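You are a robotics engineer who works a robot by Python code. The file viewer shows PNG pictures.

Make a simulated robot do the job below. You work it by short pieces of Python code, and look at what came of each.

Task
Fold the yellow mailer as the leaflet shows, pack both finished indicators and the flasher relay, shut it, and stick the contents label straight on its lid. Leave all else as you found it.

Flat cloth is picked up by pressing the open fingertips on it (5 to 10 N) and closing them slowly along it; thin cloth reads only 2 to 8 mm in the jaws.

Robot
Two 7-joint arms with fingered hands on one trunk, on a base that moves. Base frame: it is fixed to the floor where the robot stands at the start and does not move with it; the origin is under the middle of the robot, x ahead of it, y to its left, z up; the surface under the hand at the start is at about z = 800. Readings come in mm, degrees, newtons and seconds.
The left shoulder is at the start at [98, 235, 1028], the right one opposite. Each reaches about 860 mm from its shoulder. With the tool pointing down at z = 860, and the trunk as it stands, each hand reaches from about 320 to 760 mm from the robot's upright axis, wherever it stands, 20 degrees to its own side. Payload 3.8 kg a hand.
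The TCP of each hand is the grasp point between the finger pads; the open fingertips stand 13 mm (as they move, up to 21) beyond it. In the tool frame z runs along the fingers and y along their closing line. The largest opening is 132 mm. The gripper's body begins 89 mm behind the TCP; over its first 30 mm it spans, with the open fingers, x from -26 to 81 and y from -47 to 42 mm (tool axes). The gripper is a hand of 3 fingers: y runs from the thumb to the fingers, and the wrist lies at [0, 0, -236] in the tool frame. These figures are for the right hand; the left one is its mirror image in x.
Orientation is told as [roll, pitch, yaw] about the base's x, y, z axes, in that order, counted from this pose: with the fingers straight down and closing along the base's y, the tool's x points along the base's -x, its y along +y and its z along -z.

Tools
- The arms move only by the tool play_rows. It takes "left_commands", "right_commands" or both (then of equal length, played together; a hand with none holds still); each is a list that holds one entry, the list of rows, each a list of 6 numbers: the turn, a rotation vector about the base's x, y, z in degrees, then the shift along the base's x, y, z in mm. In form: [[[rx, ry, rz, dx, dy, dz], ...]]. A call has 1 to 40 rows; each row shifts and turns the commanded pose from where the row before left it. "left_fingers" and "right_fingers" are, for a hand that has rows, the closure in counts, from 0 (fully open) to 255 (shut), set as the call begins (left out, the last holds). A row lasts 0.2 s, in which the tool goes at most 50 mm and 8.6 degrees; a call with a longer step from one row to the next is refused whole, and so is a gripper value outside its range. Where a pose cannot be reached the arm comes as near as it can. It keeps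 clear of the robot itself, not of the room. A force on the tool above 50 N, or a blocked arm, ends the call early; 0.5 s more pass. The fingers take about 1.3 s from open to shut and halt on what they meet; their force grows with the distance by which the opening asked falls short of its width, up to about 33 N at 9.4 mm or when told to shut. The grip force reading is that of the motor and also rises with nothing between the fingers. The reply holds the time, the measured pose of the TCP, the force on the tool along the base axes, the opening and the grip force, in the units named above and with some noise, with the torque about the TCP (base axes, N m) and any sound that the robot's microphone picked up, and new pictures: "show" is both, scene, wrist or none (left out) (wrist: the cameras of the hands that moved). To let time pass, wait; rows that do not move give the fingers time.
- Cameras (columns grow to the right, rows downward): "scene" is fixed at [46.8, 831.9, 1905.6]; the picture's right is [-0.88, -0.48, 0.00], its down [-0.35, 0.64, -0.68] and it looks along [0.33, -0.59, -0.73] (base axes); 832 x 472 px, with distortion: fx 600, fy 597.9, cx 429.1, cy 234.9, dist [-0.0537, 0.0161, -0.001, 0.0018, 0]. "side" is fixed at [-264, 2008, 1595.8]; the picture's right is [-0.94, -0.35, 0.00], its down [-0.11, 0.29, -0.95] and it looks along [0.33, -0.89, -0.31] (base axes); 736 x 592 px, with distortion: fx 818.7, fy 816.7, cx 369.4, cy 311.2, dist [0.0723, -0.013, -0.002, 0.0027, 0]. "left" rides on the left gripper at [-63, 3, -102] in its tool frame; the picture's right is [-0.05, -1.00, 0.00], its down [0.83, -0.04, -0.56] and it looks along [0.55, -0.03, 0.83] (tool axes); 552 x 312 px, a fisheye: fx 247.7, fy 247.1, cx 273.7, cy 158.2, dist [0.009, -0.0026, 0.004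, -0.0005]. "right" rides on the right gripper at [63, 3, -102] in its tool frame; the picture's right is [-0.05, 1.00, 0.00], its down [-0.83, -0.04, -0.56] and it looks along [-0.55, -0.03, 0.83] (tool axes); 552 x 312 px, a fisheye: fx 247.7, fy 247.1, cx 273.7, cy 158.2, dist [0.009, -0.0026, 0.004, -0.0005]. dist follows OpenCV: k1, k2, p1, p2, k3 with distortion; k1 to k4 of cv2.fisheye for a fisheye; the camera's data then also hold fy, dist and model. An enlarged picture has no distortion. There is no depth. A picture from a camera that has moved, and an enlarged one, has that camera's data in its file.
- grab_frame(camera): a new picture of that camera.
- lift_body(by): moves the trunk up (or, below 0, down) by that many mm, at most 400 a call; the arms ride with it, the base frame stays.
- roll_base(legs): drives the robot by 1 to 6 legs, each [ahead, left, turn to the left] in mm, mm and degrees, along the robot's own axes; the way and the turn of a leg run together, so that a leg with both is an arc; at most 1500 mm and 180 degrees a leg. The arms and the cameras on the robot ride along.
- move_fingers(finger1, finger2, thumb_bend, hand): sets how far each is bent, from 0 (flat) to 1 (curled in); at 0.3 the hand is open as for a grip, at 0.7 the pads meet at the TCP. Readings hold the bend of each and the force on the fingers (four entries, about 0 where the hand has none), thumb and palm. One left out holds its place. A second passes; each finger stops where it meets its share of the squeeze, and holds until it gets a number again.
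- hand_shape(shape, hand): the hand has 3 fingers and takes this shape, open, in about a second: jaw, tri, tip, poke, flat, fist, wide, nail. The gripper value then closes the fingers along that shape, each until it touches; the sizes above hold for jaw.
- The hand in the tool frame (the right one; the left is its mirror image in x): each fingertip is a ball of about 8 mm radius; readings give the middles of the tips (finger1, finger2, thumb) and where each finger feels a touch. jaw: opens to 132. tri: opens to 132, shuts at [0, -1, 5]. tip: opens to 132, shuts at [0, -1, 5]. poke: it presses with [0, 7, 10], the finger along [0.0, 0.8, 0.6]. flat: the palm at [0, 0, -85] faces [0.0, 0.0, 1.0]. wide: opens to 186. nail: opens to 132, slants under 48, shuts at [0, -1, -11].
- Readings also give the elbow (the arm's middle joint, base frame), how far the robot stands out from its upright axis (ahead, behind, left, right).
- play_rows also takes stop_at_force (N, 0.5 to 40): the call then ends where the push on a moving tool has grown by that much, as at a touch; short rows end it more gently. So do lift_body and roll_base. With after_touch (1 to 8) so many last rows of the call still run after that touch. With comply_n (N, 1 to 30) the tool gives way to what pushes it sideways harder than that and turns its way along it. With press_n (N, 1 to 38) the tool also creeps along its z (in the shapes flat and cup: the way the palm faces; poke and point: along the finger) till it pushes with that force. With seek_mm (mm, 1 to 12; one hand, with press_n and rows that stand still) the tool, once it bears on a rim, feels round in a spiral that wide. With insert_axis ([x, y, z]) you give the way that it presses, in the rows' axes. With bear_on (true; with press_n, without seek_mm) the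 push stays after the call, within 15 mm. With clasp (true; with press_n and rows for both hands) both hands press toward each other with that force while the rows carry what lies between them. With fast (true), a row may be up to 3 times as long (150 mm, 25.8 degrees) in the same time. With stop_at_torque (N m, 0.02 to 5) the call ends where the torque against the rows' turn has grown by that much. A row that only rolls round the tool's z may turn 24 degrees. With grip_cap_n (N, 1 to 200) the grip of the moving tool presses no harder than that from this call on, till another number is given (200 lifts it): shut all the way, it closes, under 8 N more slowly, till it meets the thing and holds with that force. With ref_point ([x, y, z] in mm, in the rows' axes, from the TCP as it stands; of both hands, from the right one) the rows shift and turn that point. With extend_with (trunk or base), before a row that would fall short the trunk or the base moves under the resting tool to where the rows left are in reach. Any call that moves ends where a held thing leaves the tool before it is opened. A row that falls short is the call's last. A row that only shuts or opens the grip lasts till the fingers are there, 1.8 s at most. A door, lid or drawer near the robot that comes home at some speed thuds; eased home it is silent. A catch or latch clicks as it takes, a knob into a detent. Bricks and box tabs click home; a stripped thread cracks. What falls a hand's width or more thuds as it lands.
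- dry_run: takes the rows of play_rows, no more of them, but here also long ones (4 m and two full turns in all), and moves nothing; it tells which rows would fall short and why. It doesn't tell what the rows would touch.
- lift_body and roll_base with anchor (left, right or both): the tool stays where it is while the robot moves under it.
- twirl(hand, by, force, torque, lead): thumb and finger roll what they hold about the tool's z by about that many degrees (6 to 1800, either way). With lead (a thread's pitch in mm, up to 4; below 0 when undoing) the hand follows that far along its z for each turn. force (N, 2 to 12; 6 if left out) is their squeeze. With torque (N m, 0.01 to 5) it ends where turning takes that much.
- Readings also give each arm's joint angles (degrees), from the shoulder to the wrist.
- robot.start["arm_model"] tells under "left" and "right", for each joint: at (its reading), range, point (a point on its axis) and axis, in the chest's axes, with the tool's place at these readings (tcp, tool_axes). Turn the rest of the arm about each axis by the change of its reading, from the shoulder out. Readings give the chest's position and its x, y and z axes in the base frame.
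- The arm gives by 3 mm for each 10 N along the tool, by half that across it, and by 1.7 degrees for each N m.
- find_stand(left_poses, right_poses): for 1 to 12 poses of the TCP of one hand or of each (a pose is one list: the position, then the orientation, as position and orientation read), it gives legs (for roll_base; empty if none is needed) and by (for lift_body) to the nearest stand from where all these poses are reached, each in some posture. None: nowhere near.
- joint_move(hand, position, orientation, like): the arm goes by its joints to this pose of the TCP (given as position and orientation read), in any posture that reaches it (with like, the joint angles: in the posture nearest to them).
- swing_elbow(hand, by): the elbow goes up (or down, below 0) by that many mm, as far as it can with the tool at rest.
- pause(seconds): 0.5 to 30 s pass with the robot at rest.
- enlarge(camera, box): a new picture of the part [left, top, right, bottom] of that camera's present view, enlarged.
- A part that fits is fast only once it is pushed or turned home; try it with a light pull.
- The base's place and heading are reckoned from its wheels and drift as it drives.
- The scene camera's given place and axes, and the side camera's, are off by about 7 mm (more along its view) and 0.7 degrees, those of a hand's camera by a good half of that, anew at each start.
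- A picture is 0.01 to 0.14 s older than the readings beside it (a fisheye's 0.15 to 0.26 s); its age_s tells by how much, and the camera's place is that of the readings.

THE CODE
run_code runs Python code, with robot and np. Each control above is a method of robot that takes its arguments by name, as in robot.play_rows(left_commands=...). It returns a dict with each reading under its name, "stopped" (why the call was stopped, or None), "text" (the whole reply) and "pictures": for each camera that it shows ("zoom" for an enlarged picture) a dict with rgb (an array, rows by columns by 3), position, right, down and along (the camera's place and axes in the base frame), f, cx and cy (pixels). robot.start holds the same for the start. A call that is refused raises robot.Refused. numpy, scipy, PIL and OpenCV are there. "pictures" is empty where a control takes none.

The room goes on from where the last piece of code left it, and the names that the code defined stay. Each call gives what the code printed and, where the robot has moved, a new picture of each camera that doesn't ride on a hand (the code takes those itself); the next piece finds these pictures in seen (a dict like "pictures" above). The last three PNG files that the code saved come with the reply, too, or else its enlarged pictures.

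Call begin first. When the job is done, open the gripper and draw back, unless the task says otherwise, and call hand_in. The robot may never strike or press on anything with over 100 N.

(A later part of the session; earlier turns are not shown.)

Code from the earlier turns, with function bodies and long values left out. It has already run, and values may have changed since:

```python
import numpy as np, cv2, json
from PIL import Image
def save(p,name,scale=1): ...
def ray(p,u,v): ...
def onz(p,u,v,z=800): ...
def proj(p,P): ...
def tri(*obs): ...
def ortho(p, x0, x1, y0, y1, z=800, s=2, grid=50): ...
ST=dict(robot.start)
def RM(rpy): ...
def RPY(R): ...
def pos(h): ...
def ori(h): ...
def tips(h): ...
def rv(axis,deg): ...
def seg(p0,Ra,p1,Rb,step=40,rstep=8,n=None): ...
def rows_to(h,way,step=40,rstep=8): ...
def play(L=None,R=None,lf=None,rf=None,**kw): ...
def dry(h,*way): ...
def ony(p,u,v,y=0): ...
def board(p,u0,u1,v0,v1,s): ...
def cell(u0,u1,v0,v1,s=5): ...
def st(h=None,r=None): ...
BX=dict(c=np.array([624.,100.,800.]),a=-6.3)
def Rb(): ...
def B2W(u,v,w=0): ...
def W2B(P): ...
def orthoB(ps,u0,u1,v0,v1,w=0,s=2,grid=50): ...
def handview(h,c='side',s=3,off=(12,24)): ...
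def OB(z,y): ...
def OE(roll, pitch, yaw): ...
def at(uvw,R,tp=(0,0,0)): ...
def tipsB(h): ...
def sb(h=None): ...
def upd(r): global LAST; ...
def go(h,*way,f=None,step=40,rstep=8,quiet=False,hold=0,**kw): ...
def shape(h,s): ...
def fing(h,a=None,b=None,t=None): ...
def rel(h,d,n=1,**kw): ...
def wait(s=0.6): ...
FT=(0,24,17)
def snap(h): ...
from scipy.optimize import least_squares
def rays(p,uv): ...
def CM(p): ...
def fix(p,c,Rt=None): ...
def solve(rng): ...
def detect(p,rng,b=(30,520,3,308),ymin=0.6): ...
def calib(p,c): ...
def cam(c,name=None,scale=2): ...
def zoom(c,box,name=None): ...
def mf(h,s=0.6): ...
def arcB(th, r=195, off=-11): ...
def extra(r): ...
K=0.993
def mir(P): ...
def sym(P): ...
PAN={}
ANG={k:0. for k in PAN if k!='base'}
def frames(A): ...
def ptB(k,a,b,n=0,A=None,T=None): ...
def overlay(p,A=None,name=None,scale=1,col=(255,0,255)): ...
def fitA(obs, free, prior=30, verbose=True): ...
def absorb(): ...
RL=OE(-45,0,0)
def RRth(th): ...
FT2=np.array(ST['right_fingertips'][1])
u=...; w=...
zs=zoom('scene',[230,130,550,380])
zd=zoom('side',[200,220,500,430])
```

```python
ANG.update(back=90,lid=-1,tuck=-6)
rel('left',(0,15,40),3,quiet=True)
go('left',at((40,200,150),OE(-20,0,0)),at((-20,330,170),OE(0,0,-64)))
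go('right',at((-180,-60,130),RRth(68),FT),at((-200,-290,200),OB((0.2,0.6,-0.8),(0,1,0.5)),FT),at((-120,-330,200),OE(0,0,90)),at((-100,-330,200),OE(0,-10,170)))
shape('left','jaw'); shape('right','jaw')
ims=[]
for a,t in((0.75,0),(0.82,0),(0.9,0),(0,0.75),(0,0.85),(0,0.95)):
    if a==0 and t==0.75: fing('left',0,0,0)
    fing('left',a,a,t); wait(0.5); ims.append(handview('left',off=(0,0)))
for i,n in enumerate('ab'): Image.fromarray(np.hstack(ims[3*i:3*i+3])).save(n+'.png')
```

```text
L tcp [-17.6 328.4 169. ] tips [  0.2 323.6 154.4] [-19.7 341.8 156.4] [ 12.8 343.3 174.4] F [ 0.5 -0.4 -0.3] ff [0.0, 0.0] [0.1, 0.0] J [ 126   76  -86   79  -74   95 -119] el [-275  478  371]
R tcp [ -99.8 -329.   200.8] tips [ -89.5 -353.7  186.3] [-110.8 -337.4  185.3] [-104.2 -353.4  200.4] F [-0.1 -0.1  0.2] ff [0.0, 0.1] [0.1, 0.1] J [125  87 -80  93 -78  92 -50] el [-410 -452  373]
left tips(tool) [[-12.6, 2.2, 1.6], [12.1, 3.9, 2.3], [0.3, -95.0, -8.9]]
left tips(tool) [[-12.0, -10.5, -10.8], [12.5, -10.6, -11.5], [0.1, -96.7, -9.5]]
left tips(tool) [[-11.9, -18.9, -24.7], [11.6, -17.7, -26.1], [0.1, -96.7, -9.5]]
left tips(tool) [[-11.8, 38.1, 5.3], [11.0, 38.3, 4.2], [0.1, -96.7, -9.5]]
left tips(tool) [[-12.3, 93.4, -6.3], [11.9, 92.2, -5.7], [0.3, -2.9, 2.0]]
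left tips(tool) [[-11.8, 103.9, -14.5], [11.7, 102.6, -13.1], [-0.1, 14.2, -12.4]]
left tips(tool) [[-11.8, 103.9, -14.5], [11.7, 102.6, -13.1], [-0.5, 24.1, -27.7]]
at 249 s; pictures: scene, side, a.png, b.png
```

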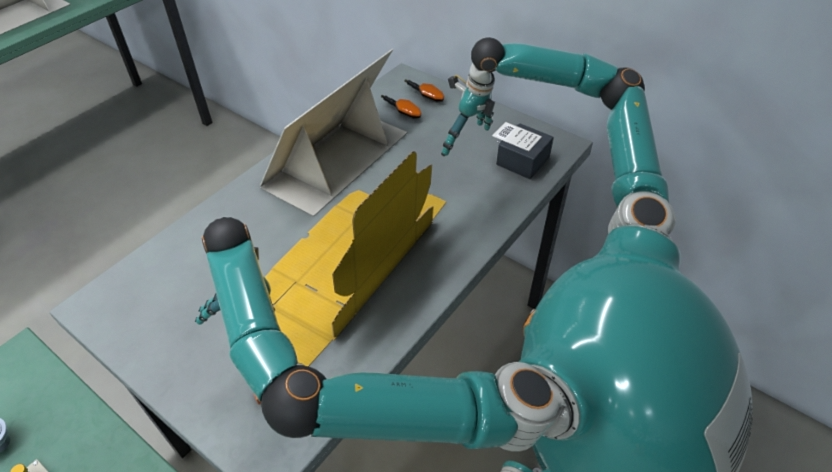

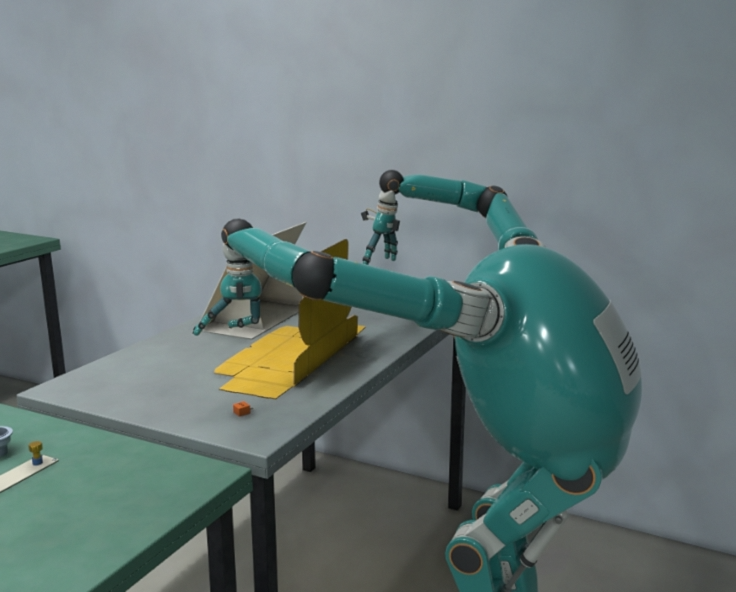

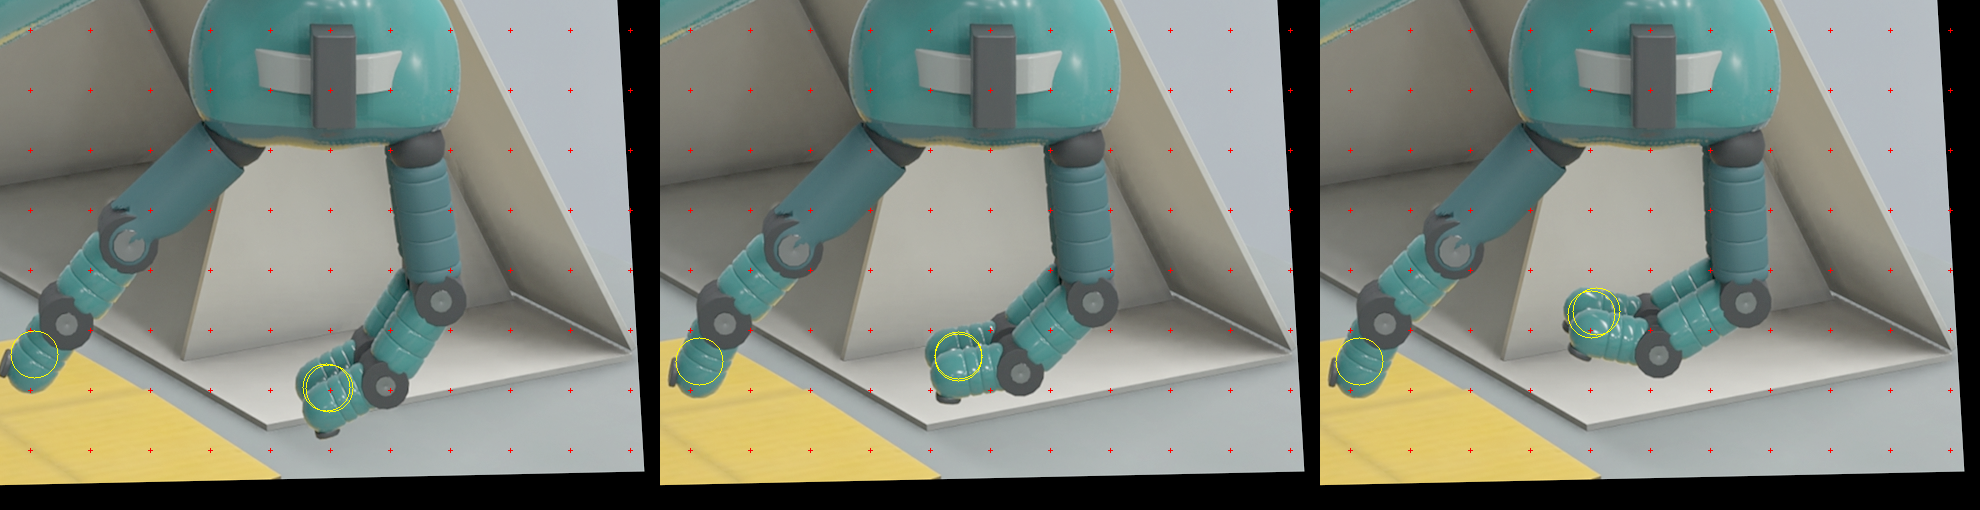

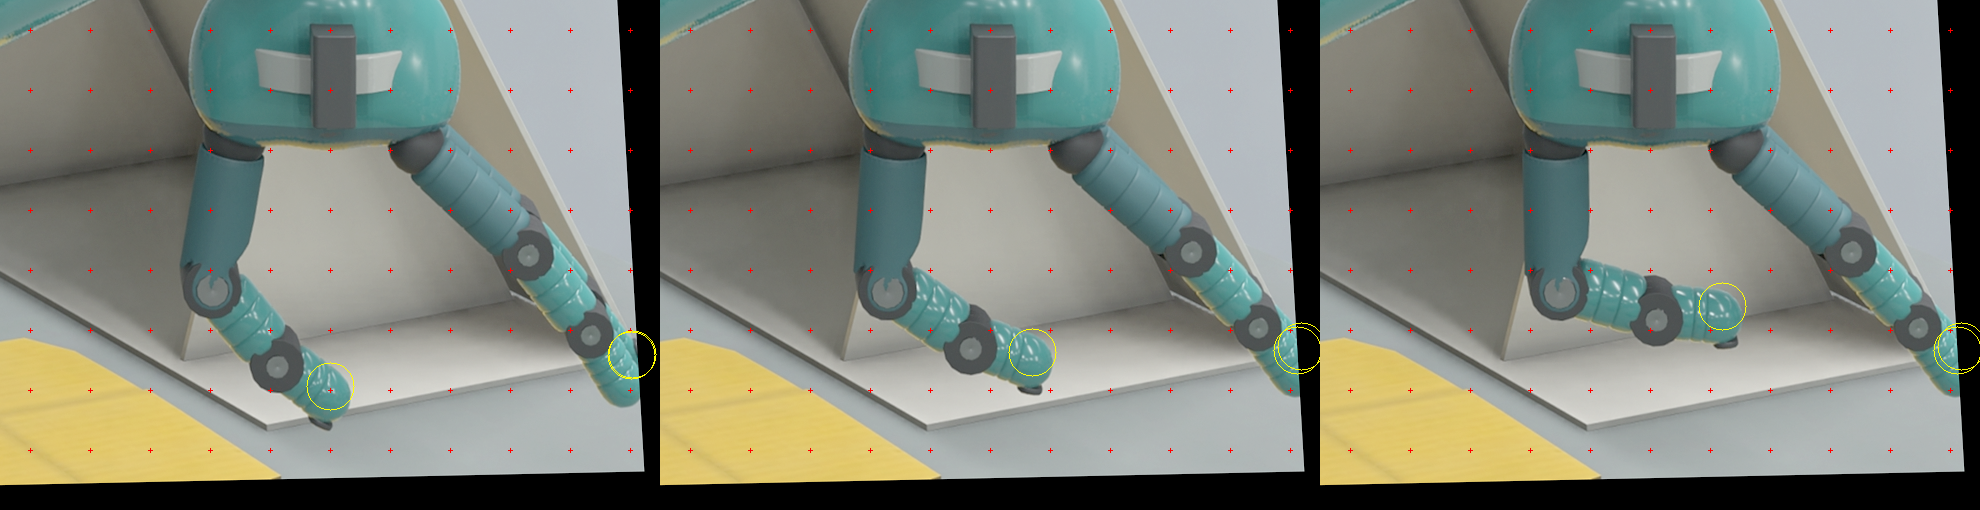

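```python
shape('left','jaw'); wait(1.0); play(L=[[0]*6],lf=90); print(ST['left_fingertips'])
JT=(0,0,5)
go('left',at((20,250,150),OE(-10,0,0),JT),at((25,60,110),OE(0,0,0),JT),at((25,60,25),OE(0,0,0),JT))
rel('left',(0,0,-18),9,stop_at_force=3)
rel('left',(0,0,0),4,press_n=6)
print(ST['left_fingertips'])
zs=zoom('scene',[230,130,550,380]); overlay(zs,name='z.png',scale=1.3);
```

```text
[[-12.1, 49.7, 6.3], [12.2, 50.2, 5.5], [-0.9, -52.5, 3.5]]
L tcp [24.  59.4 28.6] tips [ 35.9 109.1  22.2] [ 11.6 109.5  23.1] [23.5  8.3 24.4] F [-0.2  0.2 -0.2] ff [0.0, 0.0] [0.0, 0.1] J [122  32 -96  51 -72  80 -42] el [-195  259  308]
   >> stopped in row 9 (left hand): the force on the tool changed by as much as was asked; the commanded pose now lies on the row's line, as far along as the tool got
STOPPED stopped in row 9 (left hand): the force on the tool changed by as much as was asked; the commanded pose now lies on the row's line, as far along as the tool got
L tcp [24.2 59.6 18. ] tips [ 36.8 111.3  12.2] [ 12.1 110.9  13.5] [23.6  8.5 13.8] F [-0.2 -0.1  1.2] ff [0.5, 0.0] [0.1, 0.1] J [121  32 -96  50 -72  79 -42] el [-198  257  301]
L tcp [23.5 60.9 15.6] tips [ 36.2 112.6  10.1] [ 11.5 112.2  11.3] [23.   9.8 11.1] F [ 0.1 -0.6  4.8] ff [4.3, 2.0] [0.0, 0.0] J [121  32 -96  50 -72  79 -42] el [-197  256  302]
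[[-12.8, 51.7, 5.7], [11.9, 51.3, 4.5], [0.7, -51.1, 4.3]]
at 260 s; pictures: scene, side, z.png
```

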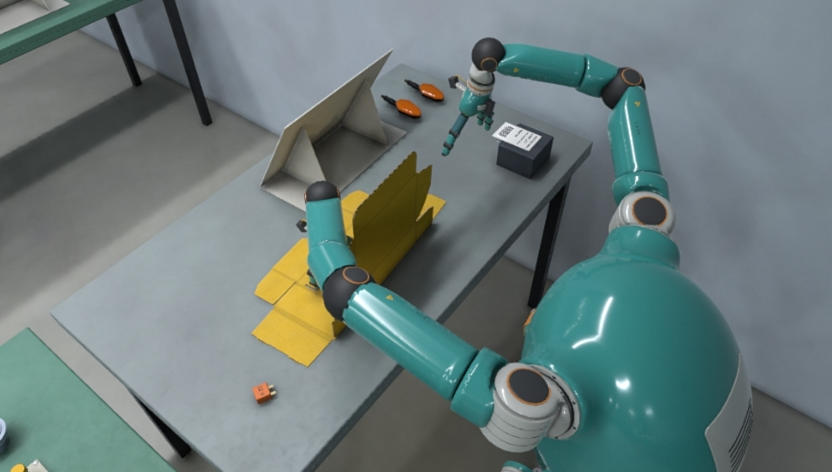

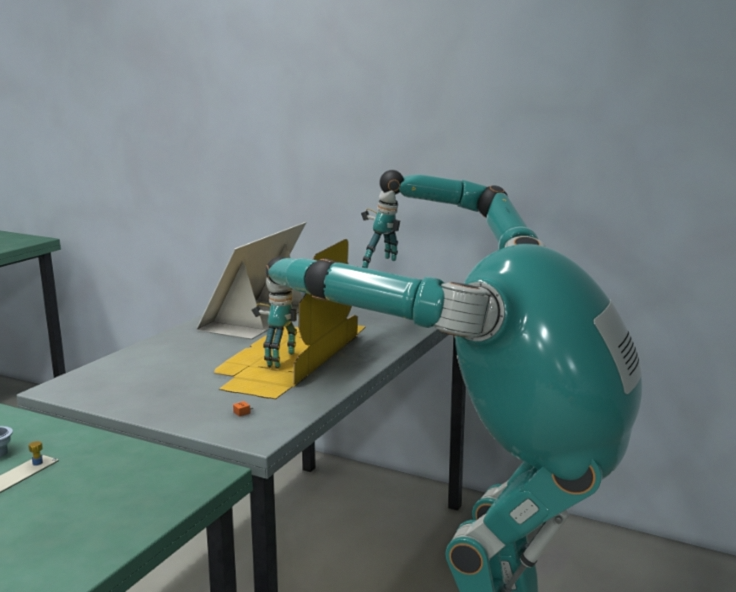

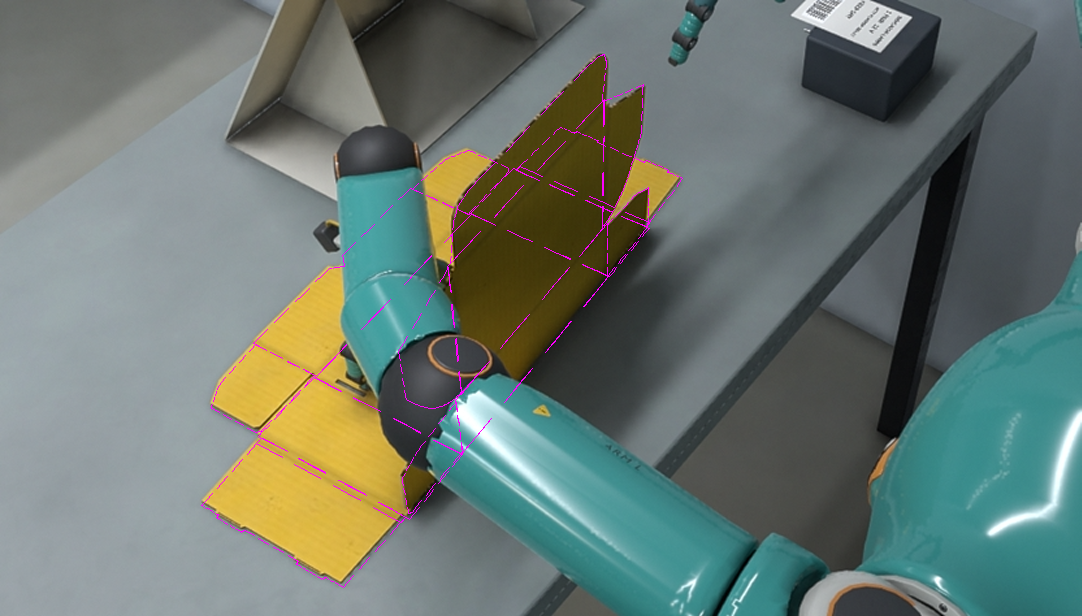

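```python
def slide(h,newc,da,N=6,step=8,rstep=3):
    c0=BX['c'].copy(); p0=pos(h); newc=np.array([newc[0],newc[1],c0[2]])
    n=max(1,int(np.ceil(max(np.linalg.norm(newc-c0)/step,abs(da)/rstep))))
    P=[c0+(newc-c0)*i/n+rv([0,0,1],da*i/n)@(p0-c0) for i in range(n+1)]
    rows=[[0,0,da/n,*(P[i+1]-P[i])] for i in range(n)]
    r=play(**{('L' if h=='left' else 'R'):rows},press_n=N,insert_axis=[0,0,-1])
    BX['c']=newc; BX['a']+=da; sb(h)
def look(s=1.3,b1=[230,130,550,380],b2=[200,220,500,430]):
    global zs,zd
    zs=zoom('scene',b1); zd=zoom('side',b2); overlay(zs,name='z.png',scale=s); overlay(zd,name='z2.png',scale=s)
slide('left',(508,108),0)
look()
```

```text
L tcp [24.1 60.2 17.1] tips [ 36.9 112.   11.7] [ 12.2 111.5  12.8] [24.6  8.1 14. ] F [ 2.6 -0.1  6.1] ff [0.1, 7.3] [0.0, 0.0] J [124  46 -97  93 -78  72 -15] el [-80 326 338]
at 263 s; pictures: scene, side, z.png, z2.png
```

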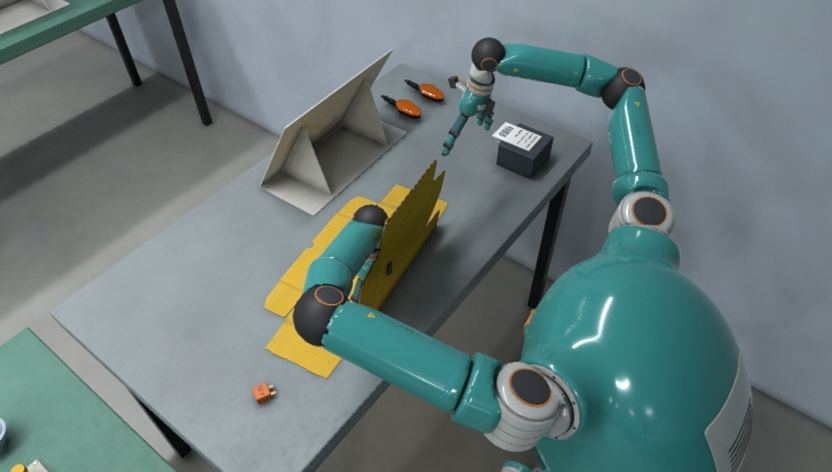

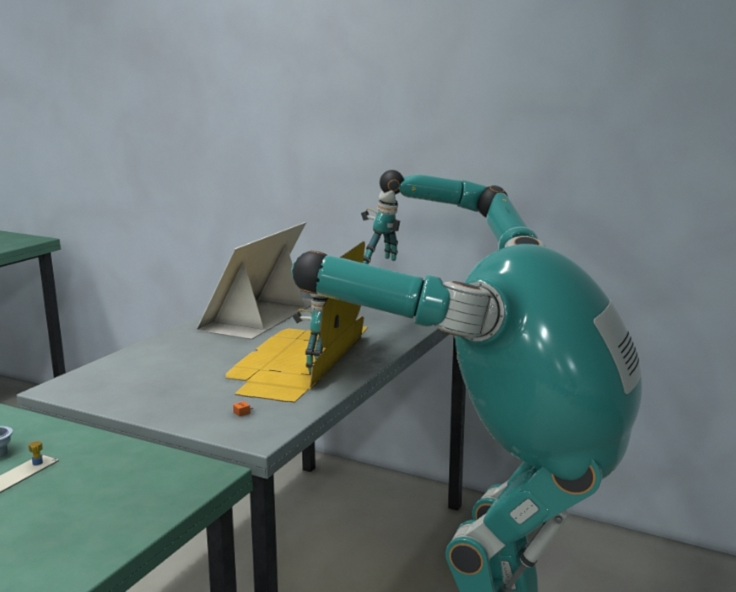

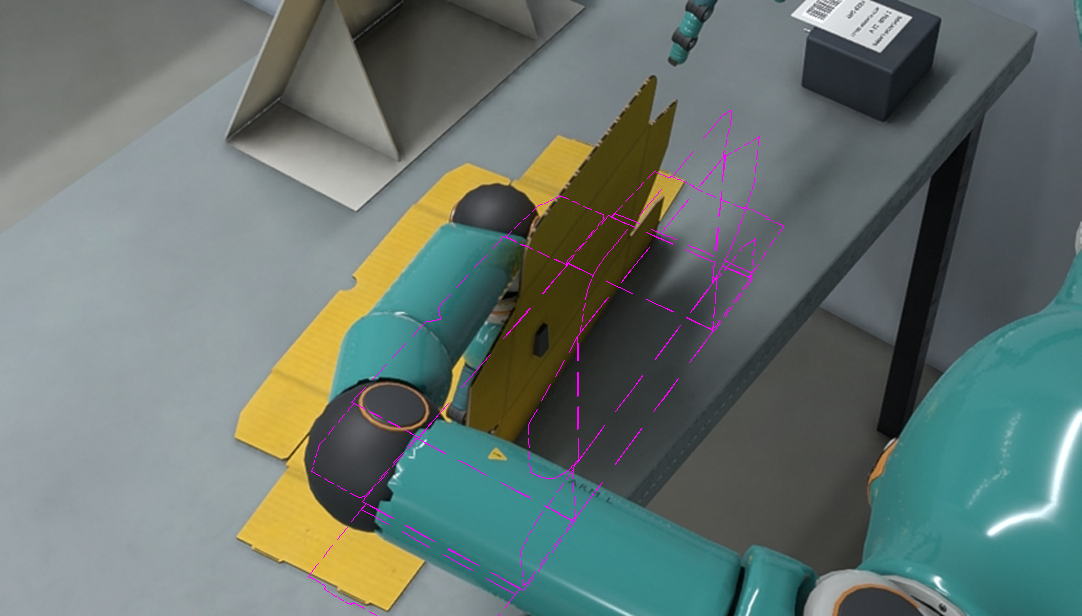

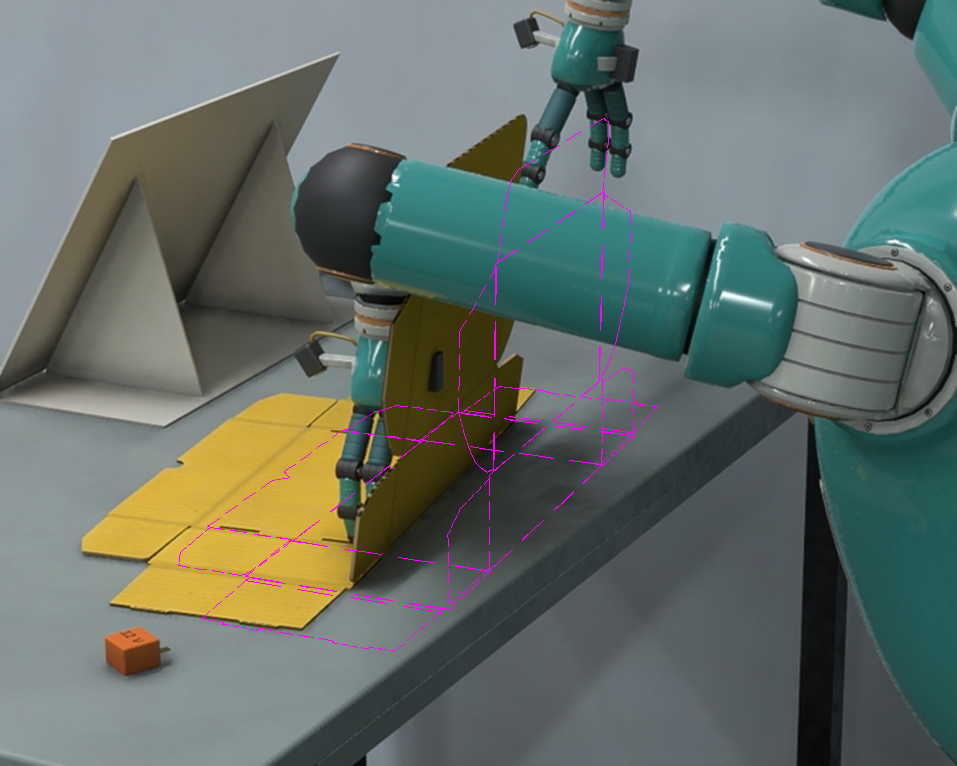

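```python
rel('left',(5,0,15),2,quiet=True); rel('left',(70,0,0),4,quiet=True)
go('left',at((130,230,200),OE(0,-10,0),JT),f=0)
wait(0.8)
Lp=cam('left','l.png'); zs=zoom('scene',[230,130,550,380],'z.png'); zd=zoom('side',[200,220,500,430],'z2.png')
```

```text
L tcp [128.9 232.  206. ] tips [141.7 305.9 203.6] [118.4 306.2 198.8] [129.4 157.6 202.2] F [-0.5  0.4  0.7] ff [0.1, 0.1] [0.0, 0.0] J [135  68 -91  82 -76  88 -43] el [-135  429  402]
at 268 s; pictures: scene, side, l.png, z.png, z2.png
```

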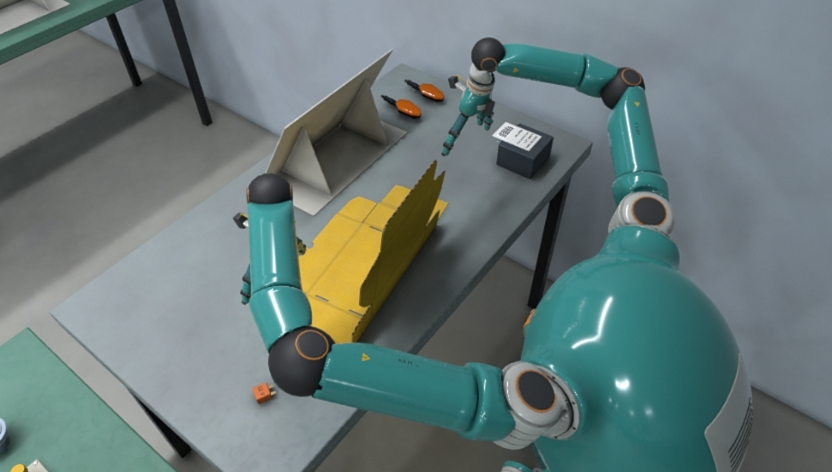

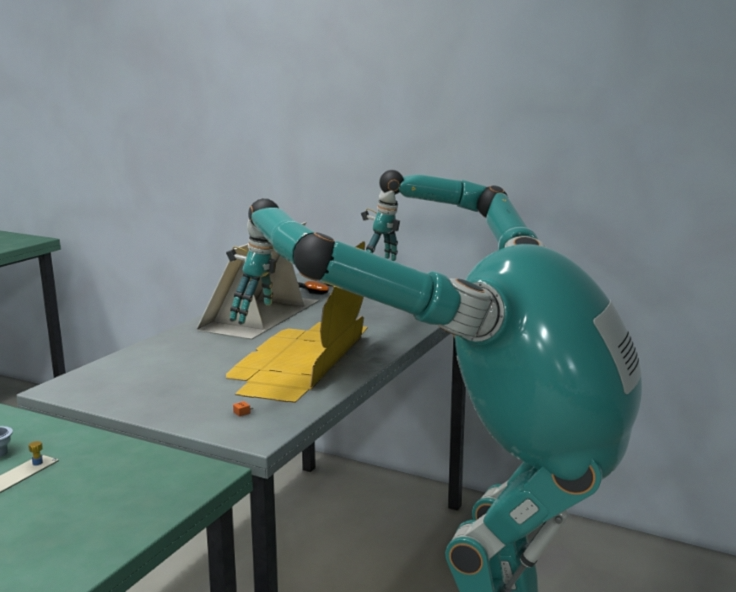

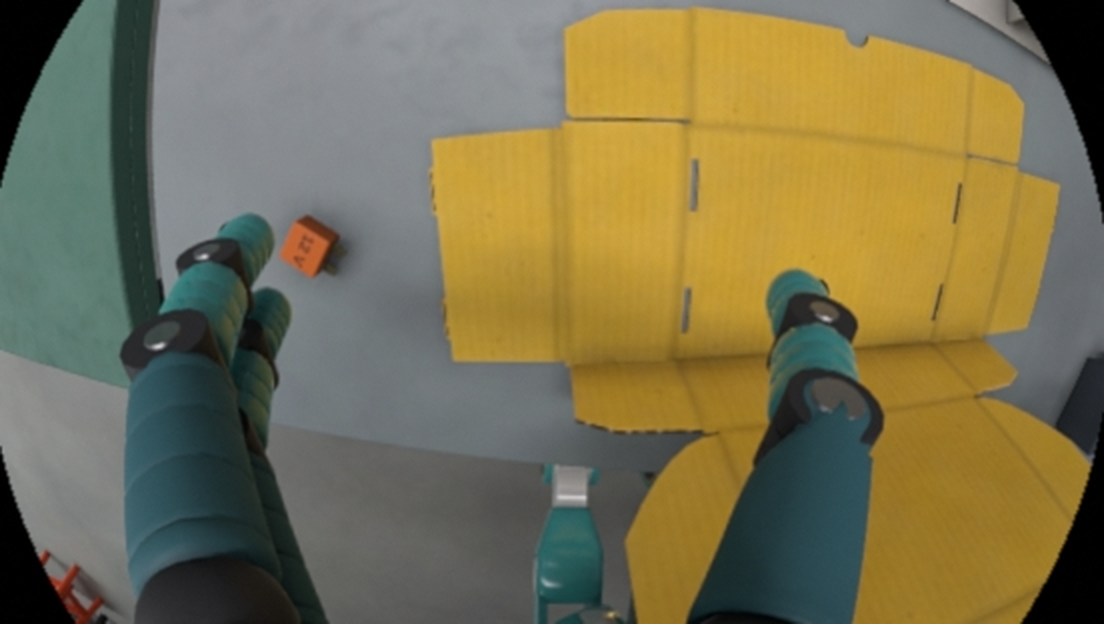

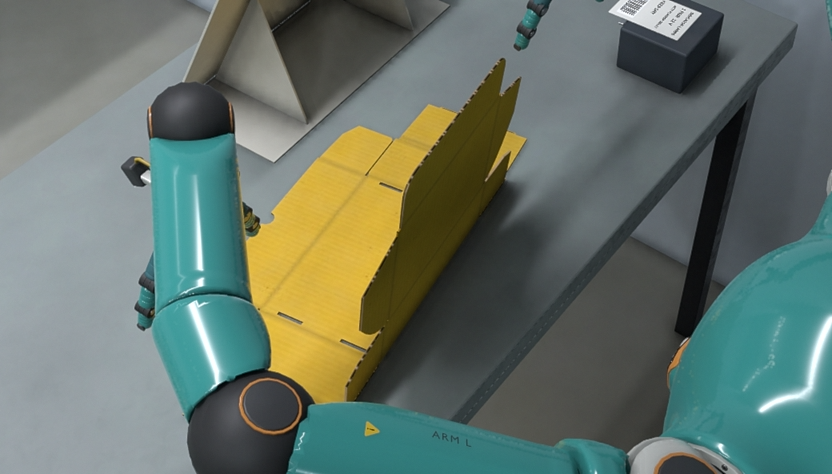

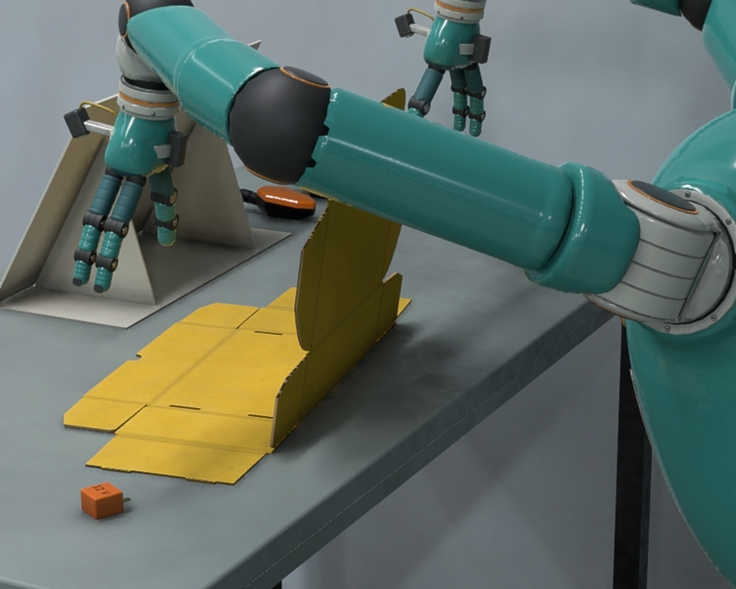

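```python
obs=[(Lp,2,'iL',79,291.5,432,140),(Lp,2,'iL',-79,291.5,453,361),(Lp,2,'iR',79,-291.5,1059,184),(Lp,2,'iR',-79,-291.5,1026,329),(Lp,2,'front',152,0,857,46),(Lp,2,'base',45,122.5,695,185),(Lp,2,'base',-45,122.5,686,310),(Lp,2,'base',45,-122.5,958,203),(Lp,2,'efL',145,206.5,566,27),
(Lp,2,'ebL',-145,206.5,576,420),(Lp,2,'ebR',-145,-206.5,1017,373),(Lp,2,'dL',-235,187,626,543),(Lp,2,'back',-164,-122,979,397),
(zs,1,'dR',-297,-187,521,77),(zs,1,'dL',-297,187,361,299),(zs,1,'ebR',-145,-206.5,509,152),(zs,1,'tuck',-397,-100,503,58),(zs,1,'iR',-79,-291.5,527,138),(zs,1,'front',152,0,274,218),
(zd,1,'iL',79,291.5,86,464),(zd,1,'iL',-79,291.5,236,483),(zd,1,'dL',-297,187,301,248),(zd,1,'ebL',-145,206.5,277,396),(zd,1,'tuck',-397,-100,402,89)]
fitA(obs,['du','dv','rz','back','lid','tuck'],prior=100); absorb()
print('relay',tri((Lp,155,123),(zd,103,493)))
```

```text
{'du': 95.9, 'dv': 0.1, 'rz': 4.5, 'back': 83.7, 'lid': -1.3, 'tuck': -0.4} err [1.7 0.5 2.9 1.8 0.4 0.6 0.3 0.2 1.8 0.9 2.3 3.1 1.4 1.7 2.7 4.1 0.9 2.2 5.  2.3 2.5 0.5 2.  3.4]
{'c': array([603.9, 105.7, 800. ]), 'a': np.float64(3.0484708996754586), 'top': np.float64(1.6454671567557853)}
relay (array([601.6, 480.6, 817.4]), [0.3, 0.3])
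at 268 s; pictures: none, as the robot has not moved
```

```python
go('left',at((25,40,130),OE(0,0,0),JT),at((25,40,25),OE(0,0,0),JT))
rel('left',(0,0,-18),9,stop_at_force=3)
rel('left',(0,0,0),4,press_n=7)
print(ST['left_fingertips'])
slide('left',(580,107),0,N=7,step=5)
look()
```

```text
L tcp [26.9 39.9 31.4] tips [ 39.  113.9  26.9] [ 15.2 114.1  26.3] [ 26.7 -34.5  27.4] F [-0.2  0.   0.1] ff [0.1, 0.0] [0.1, 0.0] J [124  36 -95  62 -73  79 -30] el [-145  281  316]
   >> stopped in row 9 (left hand): the force on the tool changed by as much as was asked; the commanded pose now lies on the row's line, as far along as the tool got
STOPPED stopped in row 9 (left hand): the force on the tool changed by as much as was asked; the commanded pose now lies on the row's line, as far along as the tool got
L tcp [26.2 38.9 15.4] tips [ 38.3 112.8  10.7] [ 14.5 113.1  10.2] [ 26.1 -35.5  11.5] F [0.1 0.9 1. ] ff [0.4, 0.5] [0.5, 0.0] J [122  35 -95  62 -74  78 -30] el [-146  282  305]
L tcp [25.6 39.7 14.9] tips [ 37.2 114.1   9.6] [ 14.  114.9   9.8] [ 25.4 -34.7  11. ] F [-0.1  0.5  5.7] ff [3.1, 1.4] [3.6, 0.0] J [122  35 -95  62 -74  77 -30] el [-144  281  310]
[[-11.5, 74.4, 5.2], [11.7, 75.2, 4.9], [0.2, -74.4, 4.0]]
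L tcp [26.9 39.8 14.8] tips [ 38.2 113.4   9.4] [ 15.4 115.1  10. ] [ 26.8 -36.2  11.5] F [ 2.2 -0.7  5.1] ff [1.2, 3.0] [1.3, 0.0] J [123  38 -96  70 -75  76 -25] el [-122  293  315]
at 276 s; pictures: scene, side, z.png, z2.png
```

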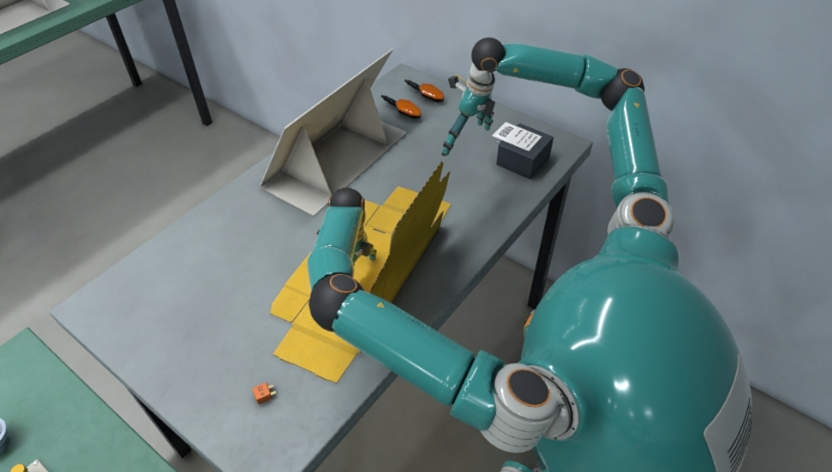

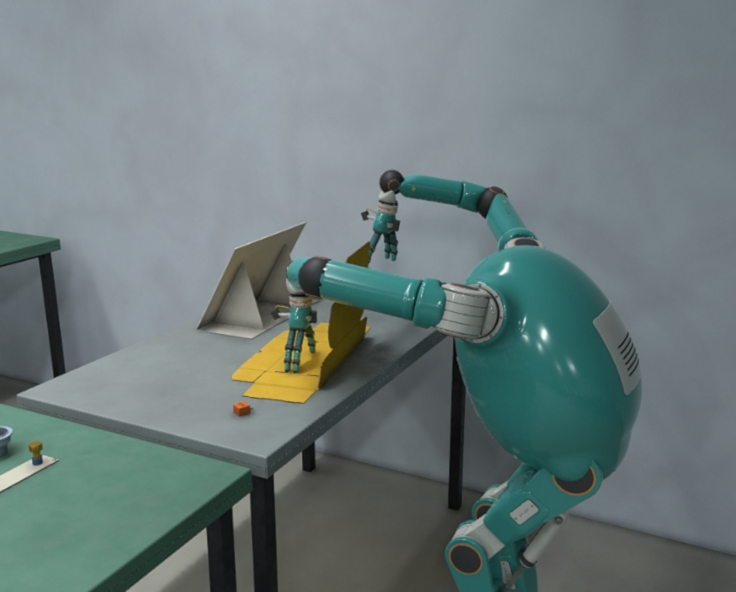

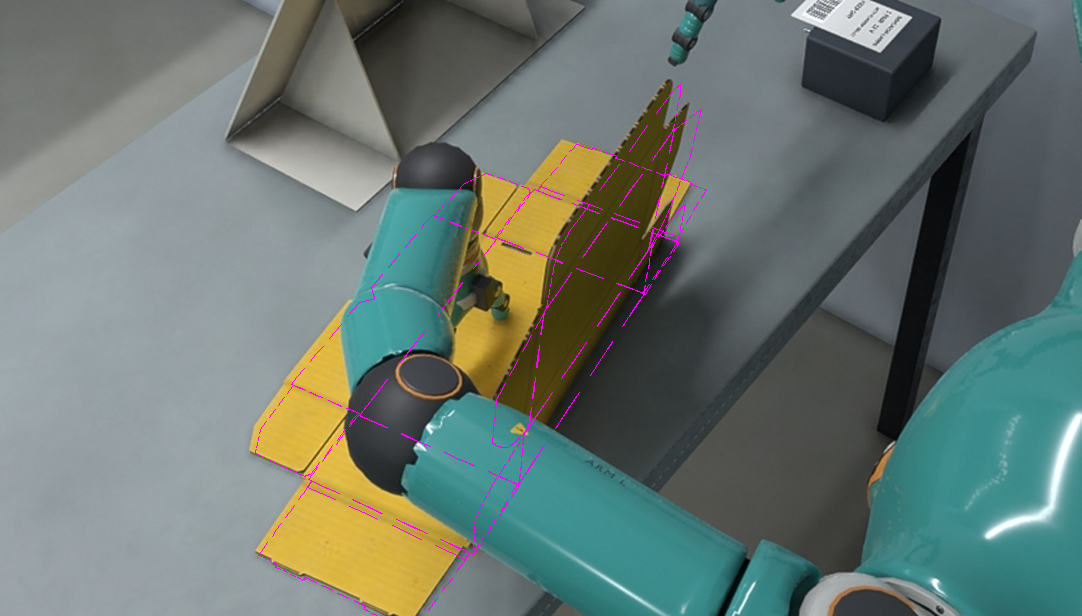

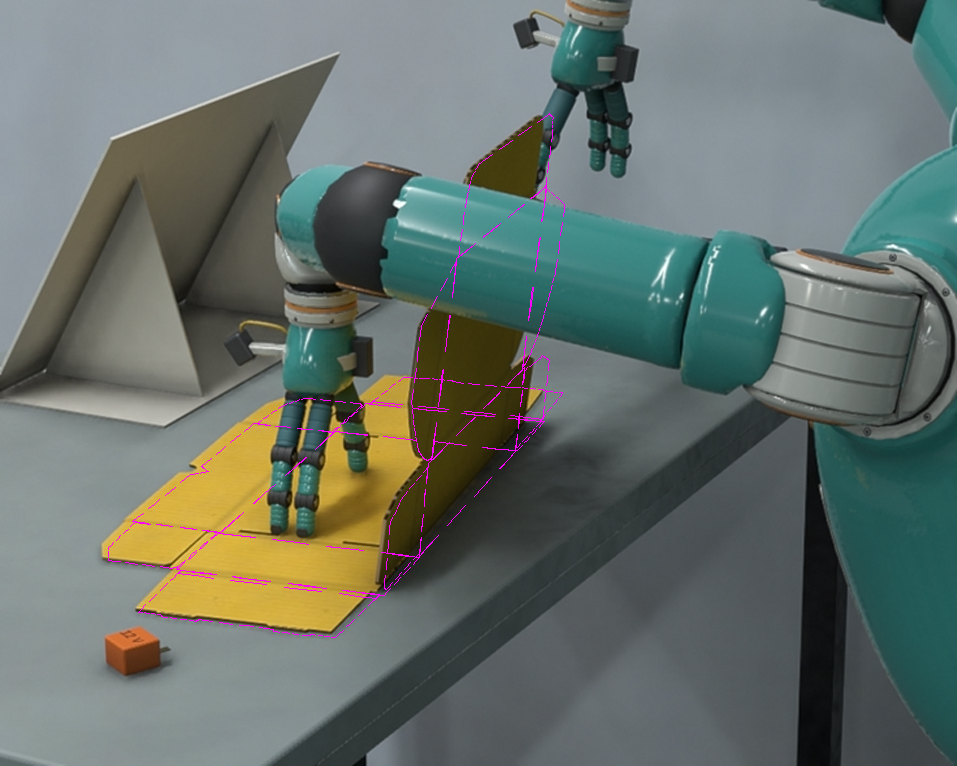

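```python
rel('left',(0,0,20),2,quiet=True)
fing('left',0.2,0.2,0.17); wait(0.5); print(ST['left_fingertips'])
S=1.3
obs=[(zs,S,'iL',79,291.5,256,552),(zs,S,'iR',79,-291.5,561,139),(zs,S,'efL',145,206.5,249,450),(zs,S,'iR',-79,-291.5,690,183),(zs,S,'base',-45,-122.5,585,275),(zs,S,'base',45,-122.5,516,248),(zd,S,'iL',79,291.5,136,609),(zd,S,'iL',-79,291.5,332,633),(zd,S,'iR',79,-291.5,385,376),(zd,S,'front',152,0,195,467)]
obs.pop(4)
fitA(obs,['du','dv','rz'],prior=100); absorb()
def tipmean(h): t=np.array(ST[h+'_fingertips']); return np.array([0,0,t[:,2].mean()])
tp=tipmean('left')
go('left',at((25,25,24),OE(0,0,0),tp))
rel('left',(0,0,-18),9,stop_at_force=3)
rel('left',(0,0,0),4,press_n=6)
print(ST['left_fingertips'])
slide('left',(545,110),0,N=6,step=5)
look()
```

```text
left tips(tool) [[-12.2, 83.8, 1.0], [11.9, 83.6, 0.6], [-0.4, -88.2, -3.2]]
[[-12.2, 83.8, 1.0], [11.9, 83.6, 0.6], [-0.4, -88.2, -3.2]]
{'du': 11.5, 'dv': -2.8, 'rz': 1.5} err [0.7 0.9 1.3 2.8 0.4 1.7 0.6 1.6 2.5]
{'c': array([591.7, 104.8, 800. ]), 'a': np.float64(4.545378137530401), 'top': np.float64(1.6454671567557853)}
L tcp [23.8 25.1 22.9] tips [ 36.4 108.9  21.9] [ 12.3 108.8  22.3] [ 23.8 -63.1  26.1] F [-0.2  0.1 -0.9] ff [0.0, 0.0] [0.1, 0.0] J [123  35 -95  64 -74  78 -25] el [-125  280  312]
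   >> stopped in row 9 (left hand): the force on the tool changed by as much as was asked; the commanded pose now lies on the row's line, as far along as the tool got
STOPPED stopped in row 9 (left hand): the force on the tool changed by as much as was asked; the commanded pose now lies on the row's line, as far along as the tool got
L tcp [23.7 26.1  9.6] tips [ 35.8 111.2  10.2] [ 11.6 111.1   9.5] [ 23.9 -62.1  12.5] F [-0.4  0.1  1.1] ff [1.1, 0.8] [0.1, 0.0] J [122  34 -95  64 -75  77 -25] el [-124  276  307]
L tcp [23.6 25.7  9.2] tips [ 35.6 110.8  10.1] [ 11.4 110.6   9.4] [ 24.  -62.5  11.8] F [-0.4 -0.2  3.9] ff [1.7, 2.7] [0.3, 0.0] J [122  34 -95  64 -75  77 -25] el [-123  276  305]
[[-11.9, 85.1, -0.3], [12.3, 84.9, 0.4], [-0.4, -88.2, -3.2]]
   >> stopped in row 6 (left hand): the held thing left the tool; the commanded pose is now the measured one
STOPPED stopped in row 6 (left hand): the held thing left the tool; the commanded pose is now the measured one
L tcp [51.7 21.5  8.7] tips [ 63.3 109.4  11.3] [ 39.7 106.4   9.5] [ 50.3 -67.8  10. ] F [-0.7  0.4  2.2] ff [0.1, 0.6] [0.8, 0.0] J [123  36 -96  71 -76  76 -21] el [-80 278 313]
at 283 s; pictures: scene, side, z.png, z2.png
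```

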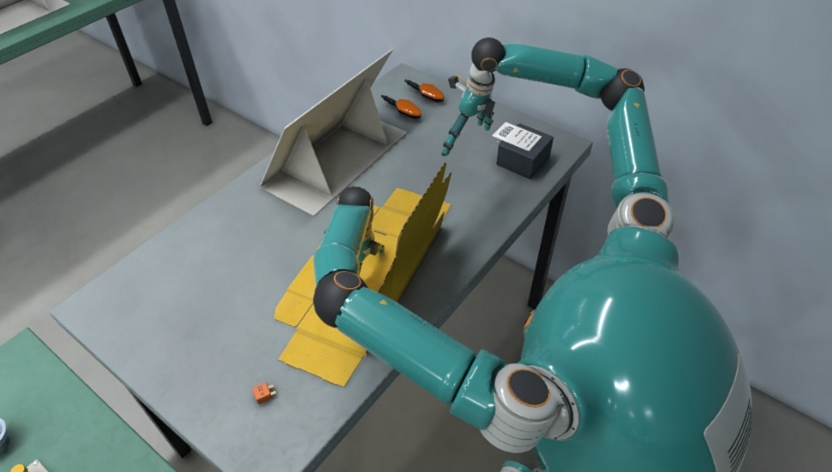

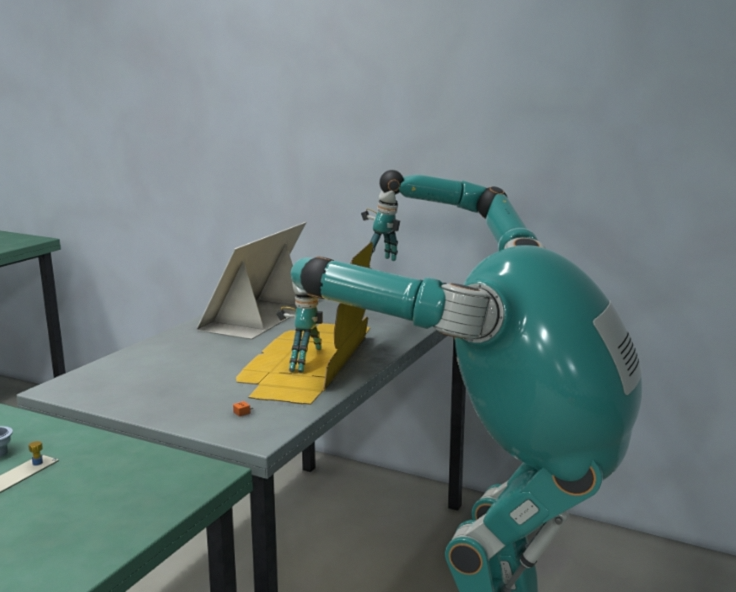

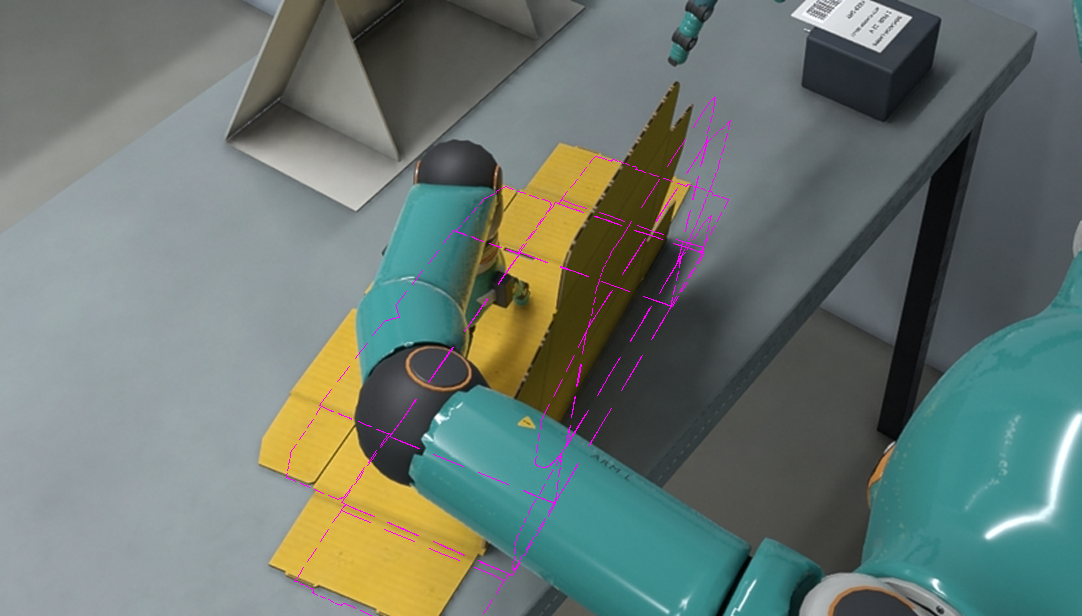

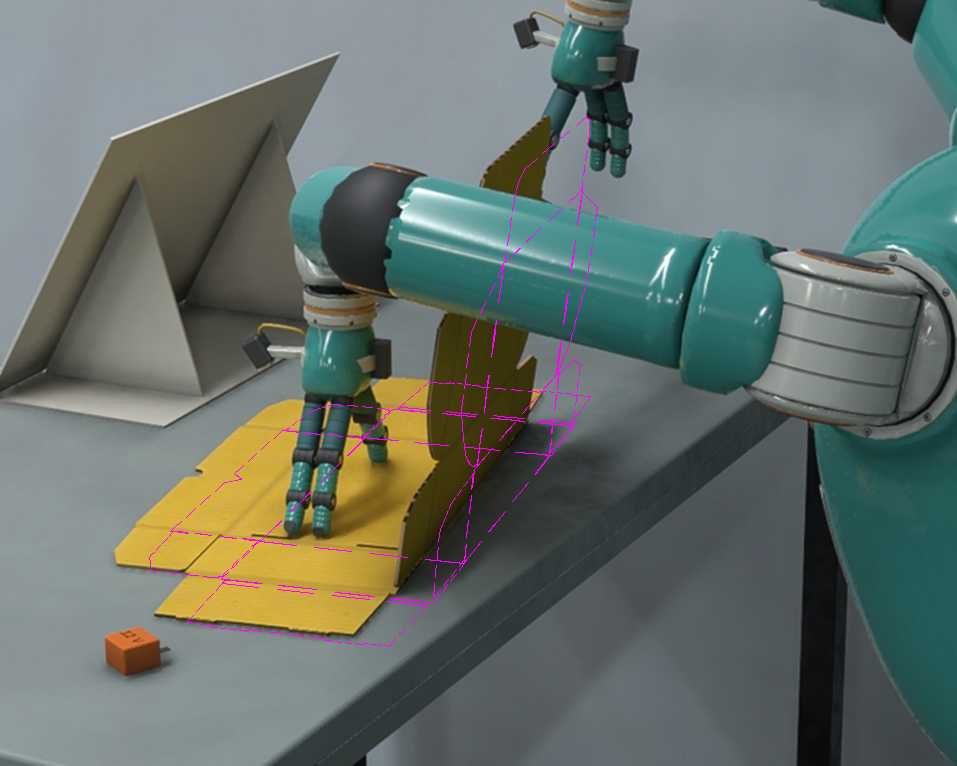

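```python
from scipy.spatial import cKDTree
def contour(p):
    im=cv2.GaussianBlur(p['rgb'].astype(np.float32),(0,0),0.7); r,g,b=im[...,0],im[...,1],im[...,2]
    sat=((r+g)/2-b)/((r+g)/2+6)
    yel=(sat>0.33)&(g>0.62*r)&(g<1.08*r)
    mx=im.max(-1); mn=im.min(-1)
    grey=((mx-mn)<0.2*mx)&(mx>45)
    n,lab,stats,_=cv2.connectedComponentsWithStats(yel.astype(np.uint8)); keep=np.where(stats[:,4]>400)[0]; keep=keep[keep>0]
    yel=np.isin(lab,keep)
    edge=yel&~cv2.erode(yel.astype(np.uint8),np.ones((3,3),np.uint8)).astype(bool)
    near=cv2.dilate(cv2.erode(grey.astype(np.uint8),np.ones((3,3),np.uint8)),np.ones((9,9),np.uint8)).astype(bool)
    teal=cv2.dilate(((g>1.2*r+4)&(b>r)).astype(np.uint8),np.ones((9,9),np.uint8)).astype(bool)
    m=edge&near&~teal; m[:3]=0;m[-3:]=0;m[:,:3]=0;m[:,-3:]=0
    v,u=np.nonzero(m); return np.stack([u,v],1).astype(float)
EDG={}
for k,(par,hp,ax,poly) in PAN.items():
    P=np.array(poly+poly[:1],float); pts=[];dirs=[]
    for a,b in zip(P[:-1],P[1:]):
        L_=np.linalg.norm(b-a)
        if L_<1e-6: continue
        n=max(1,int(L_/3)); t=(np.arange(n)+.5)/n; pts.append(a+(b-a)*t[:,None]); dirs.append(np.tile((b-a)/L_,(n,1)))
    EDG[k]=(np.c_[np.concatenate(pts)*K,np.zeros(sum(map(len,pts)))],np.c_[np.concatenate(dirs),np.zeros(sum(map(len,pts)))])
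def modelpts(A):
    T=frames(A); P=np.concatenate([EDG[k][0]@T[k][0].T+T[k][1] for k in PAN]); D=np.concatenate([EDG[k][1]@T[k][0].T for k in PAN])
    return P@Rb().T+BX['c'],D@Rb().T
def autofit(pics,free,rng=(40,25,15,8,5,4),verbose=True):
    cs=[contour(p) for p in pics]; cs=[c[::max(1,len(c)//500)] for c in cs]
    for lim in rng:
        P,D=modelpts(ANG); S_=[]
        for p,c in zip(pics,cs):
            if len(c)==0: continue
            vis=np.nonzero((P-p['position'])@p['along']>10)[0]
            uv=proj(p,P[vis]); d,i=cKDTree(uv).query(c); i=vis[i]
            dist=np.linalg.norm(P[i]-p['position'],axis=1); ok=d*dist/p['f']<lim
            w=rays(p,c[ok])@CM(p).T; w/=np.linalg.norm(w,axis=1)[:,None]
            n=np.cross(w,D[i[ok]]); n/=np.linalg.norm(n,axis=1)[:,None]+1e-9
            S_.append((i[ok],n,p['position']))
        x0=np.array([ANG[k] for k in free])
        def res(x):
            A=dict(ANG); A.update(zip(free,x)); P,_=modelpts(A)
            return np.r_[np.concatenate([((P[i]-o)*n).sum(1) for i,n,o in S_]),(x-x0)*0.3]
        s=least_squares(res,x0,loss='soft_l1',f_scale=max(1,lim/6),max_nfev=6); ANG.update(zip(free,map(float,s.x)))
    if verbose: print({k:round(ANG[k],1) for k in free},'n',[(len(q[0]),len(c)) for q,c in zip(S_,cs)],'rms',np.sqrt(np.mean(s.fun**2)).round(2))
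def look(free=None,s=1.3,b1=[230,130,550,380],b2=[200,220,500,430],hands=(),show=True,rng=(40,25,15,8,5,4)):
    global zs,zd,HP
    zs=zoom('scene',b1); zd=zoom('side',b2); HP=[cam(h) for h in hands]
    if free: autofit([zs,zd]+HP,free,rng)
    if show:
        overlay(zs,name='z.png',scale=s); overlay(zd,name='z2.png',scale=s)
        if HP: Image.fromarray(np.hstack([overlay(p,scale=2 if len(HP)==1 else 1.7) for p in HP])).save('h.png')
rel('left',(0,0,25),2,quiet=True); shape('left','wide'); wait(0.5); print(ST['left_fingertips'])
ANG['du']=28
look(['du','dv','rz','back']); absorb()
```

```text
>> stopped in row 2 (left hand): the held thing left the tool; the commanded pose is now the measured one
STOPPED stopped in row 2 (left hand): the held thing left the tool; the commanded pose is now the measured one
[[-11.3, 101.5, -11.9], [11.4, 102.2, -13.3], [-0.1, -102.5, -16.5]]
{'du': 36.9, 'dv': -5.5, 'rz': 1.7, 'back': 82.7} n [(516, 606), (501, 580)] rms 1.3
{'c': array([582.2, 107.4, 800. ]), 'a': np.float64(6.210482359214366), 'top': np.float64(1.6454671567557853)}
at 286 s; pictures: scene, side, z.png, z2.png
```

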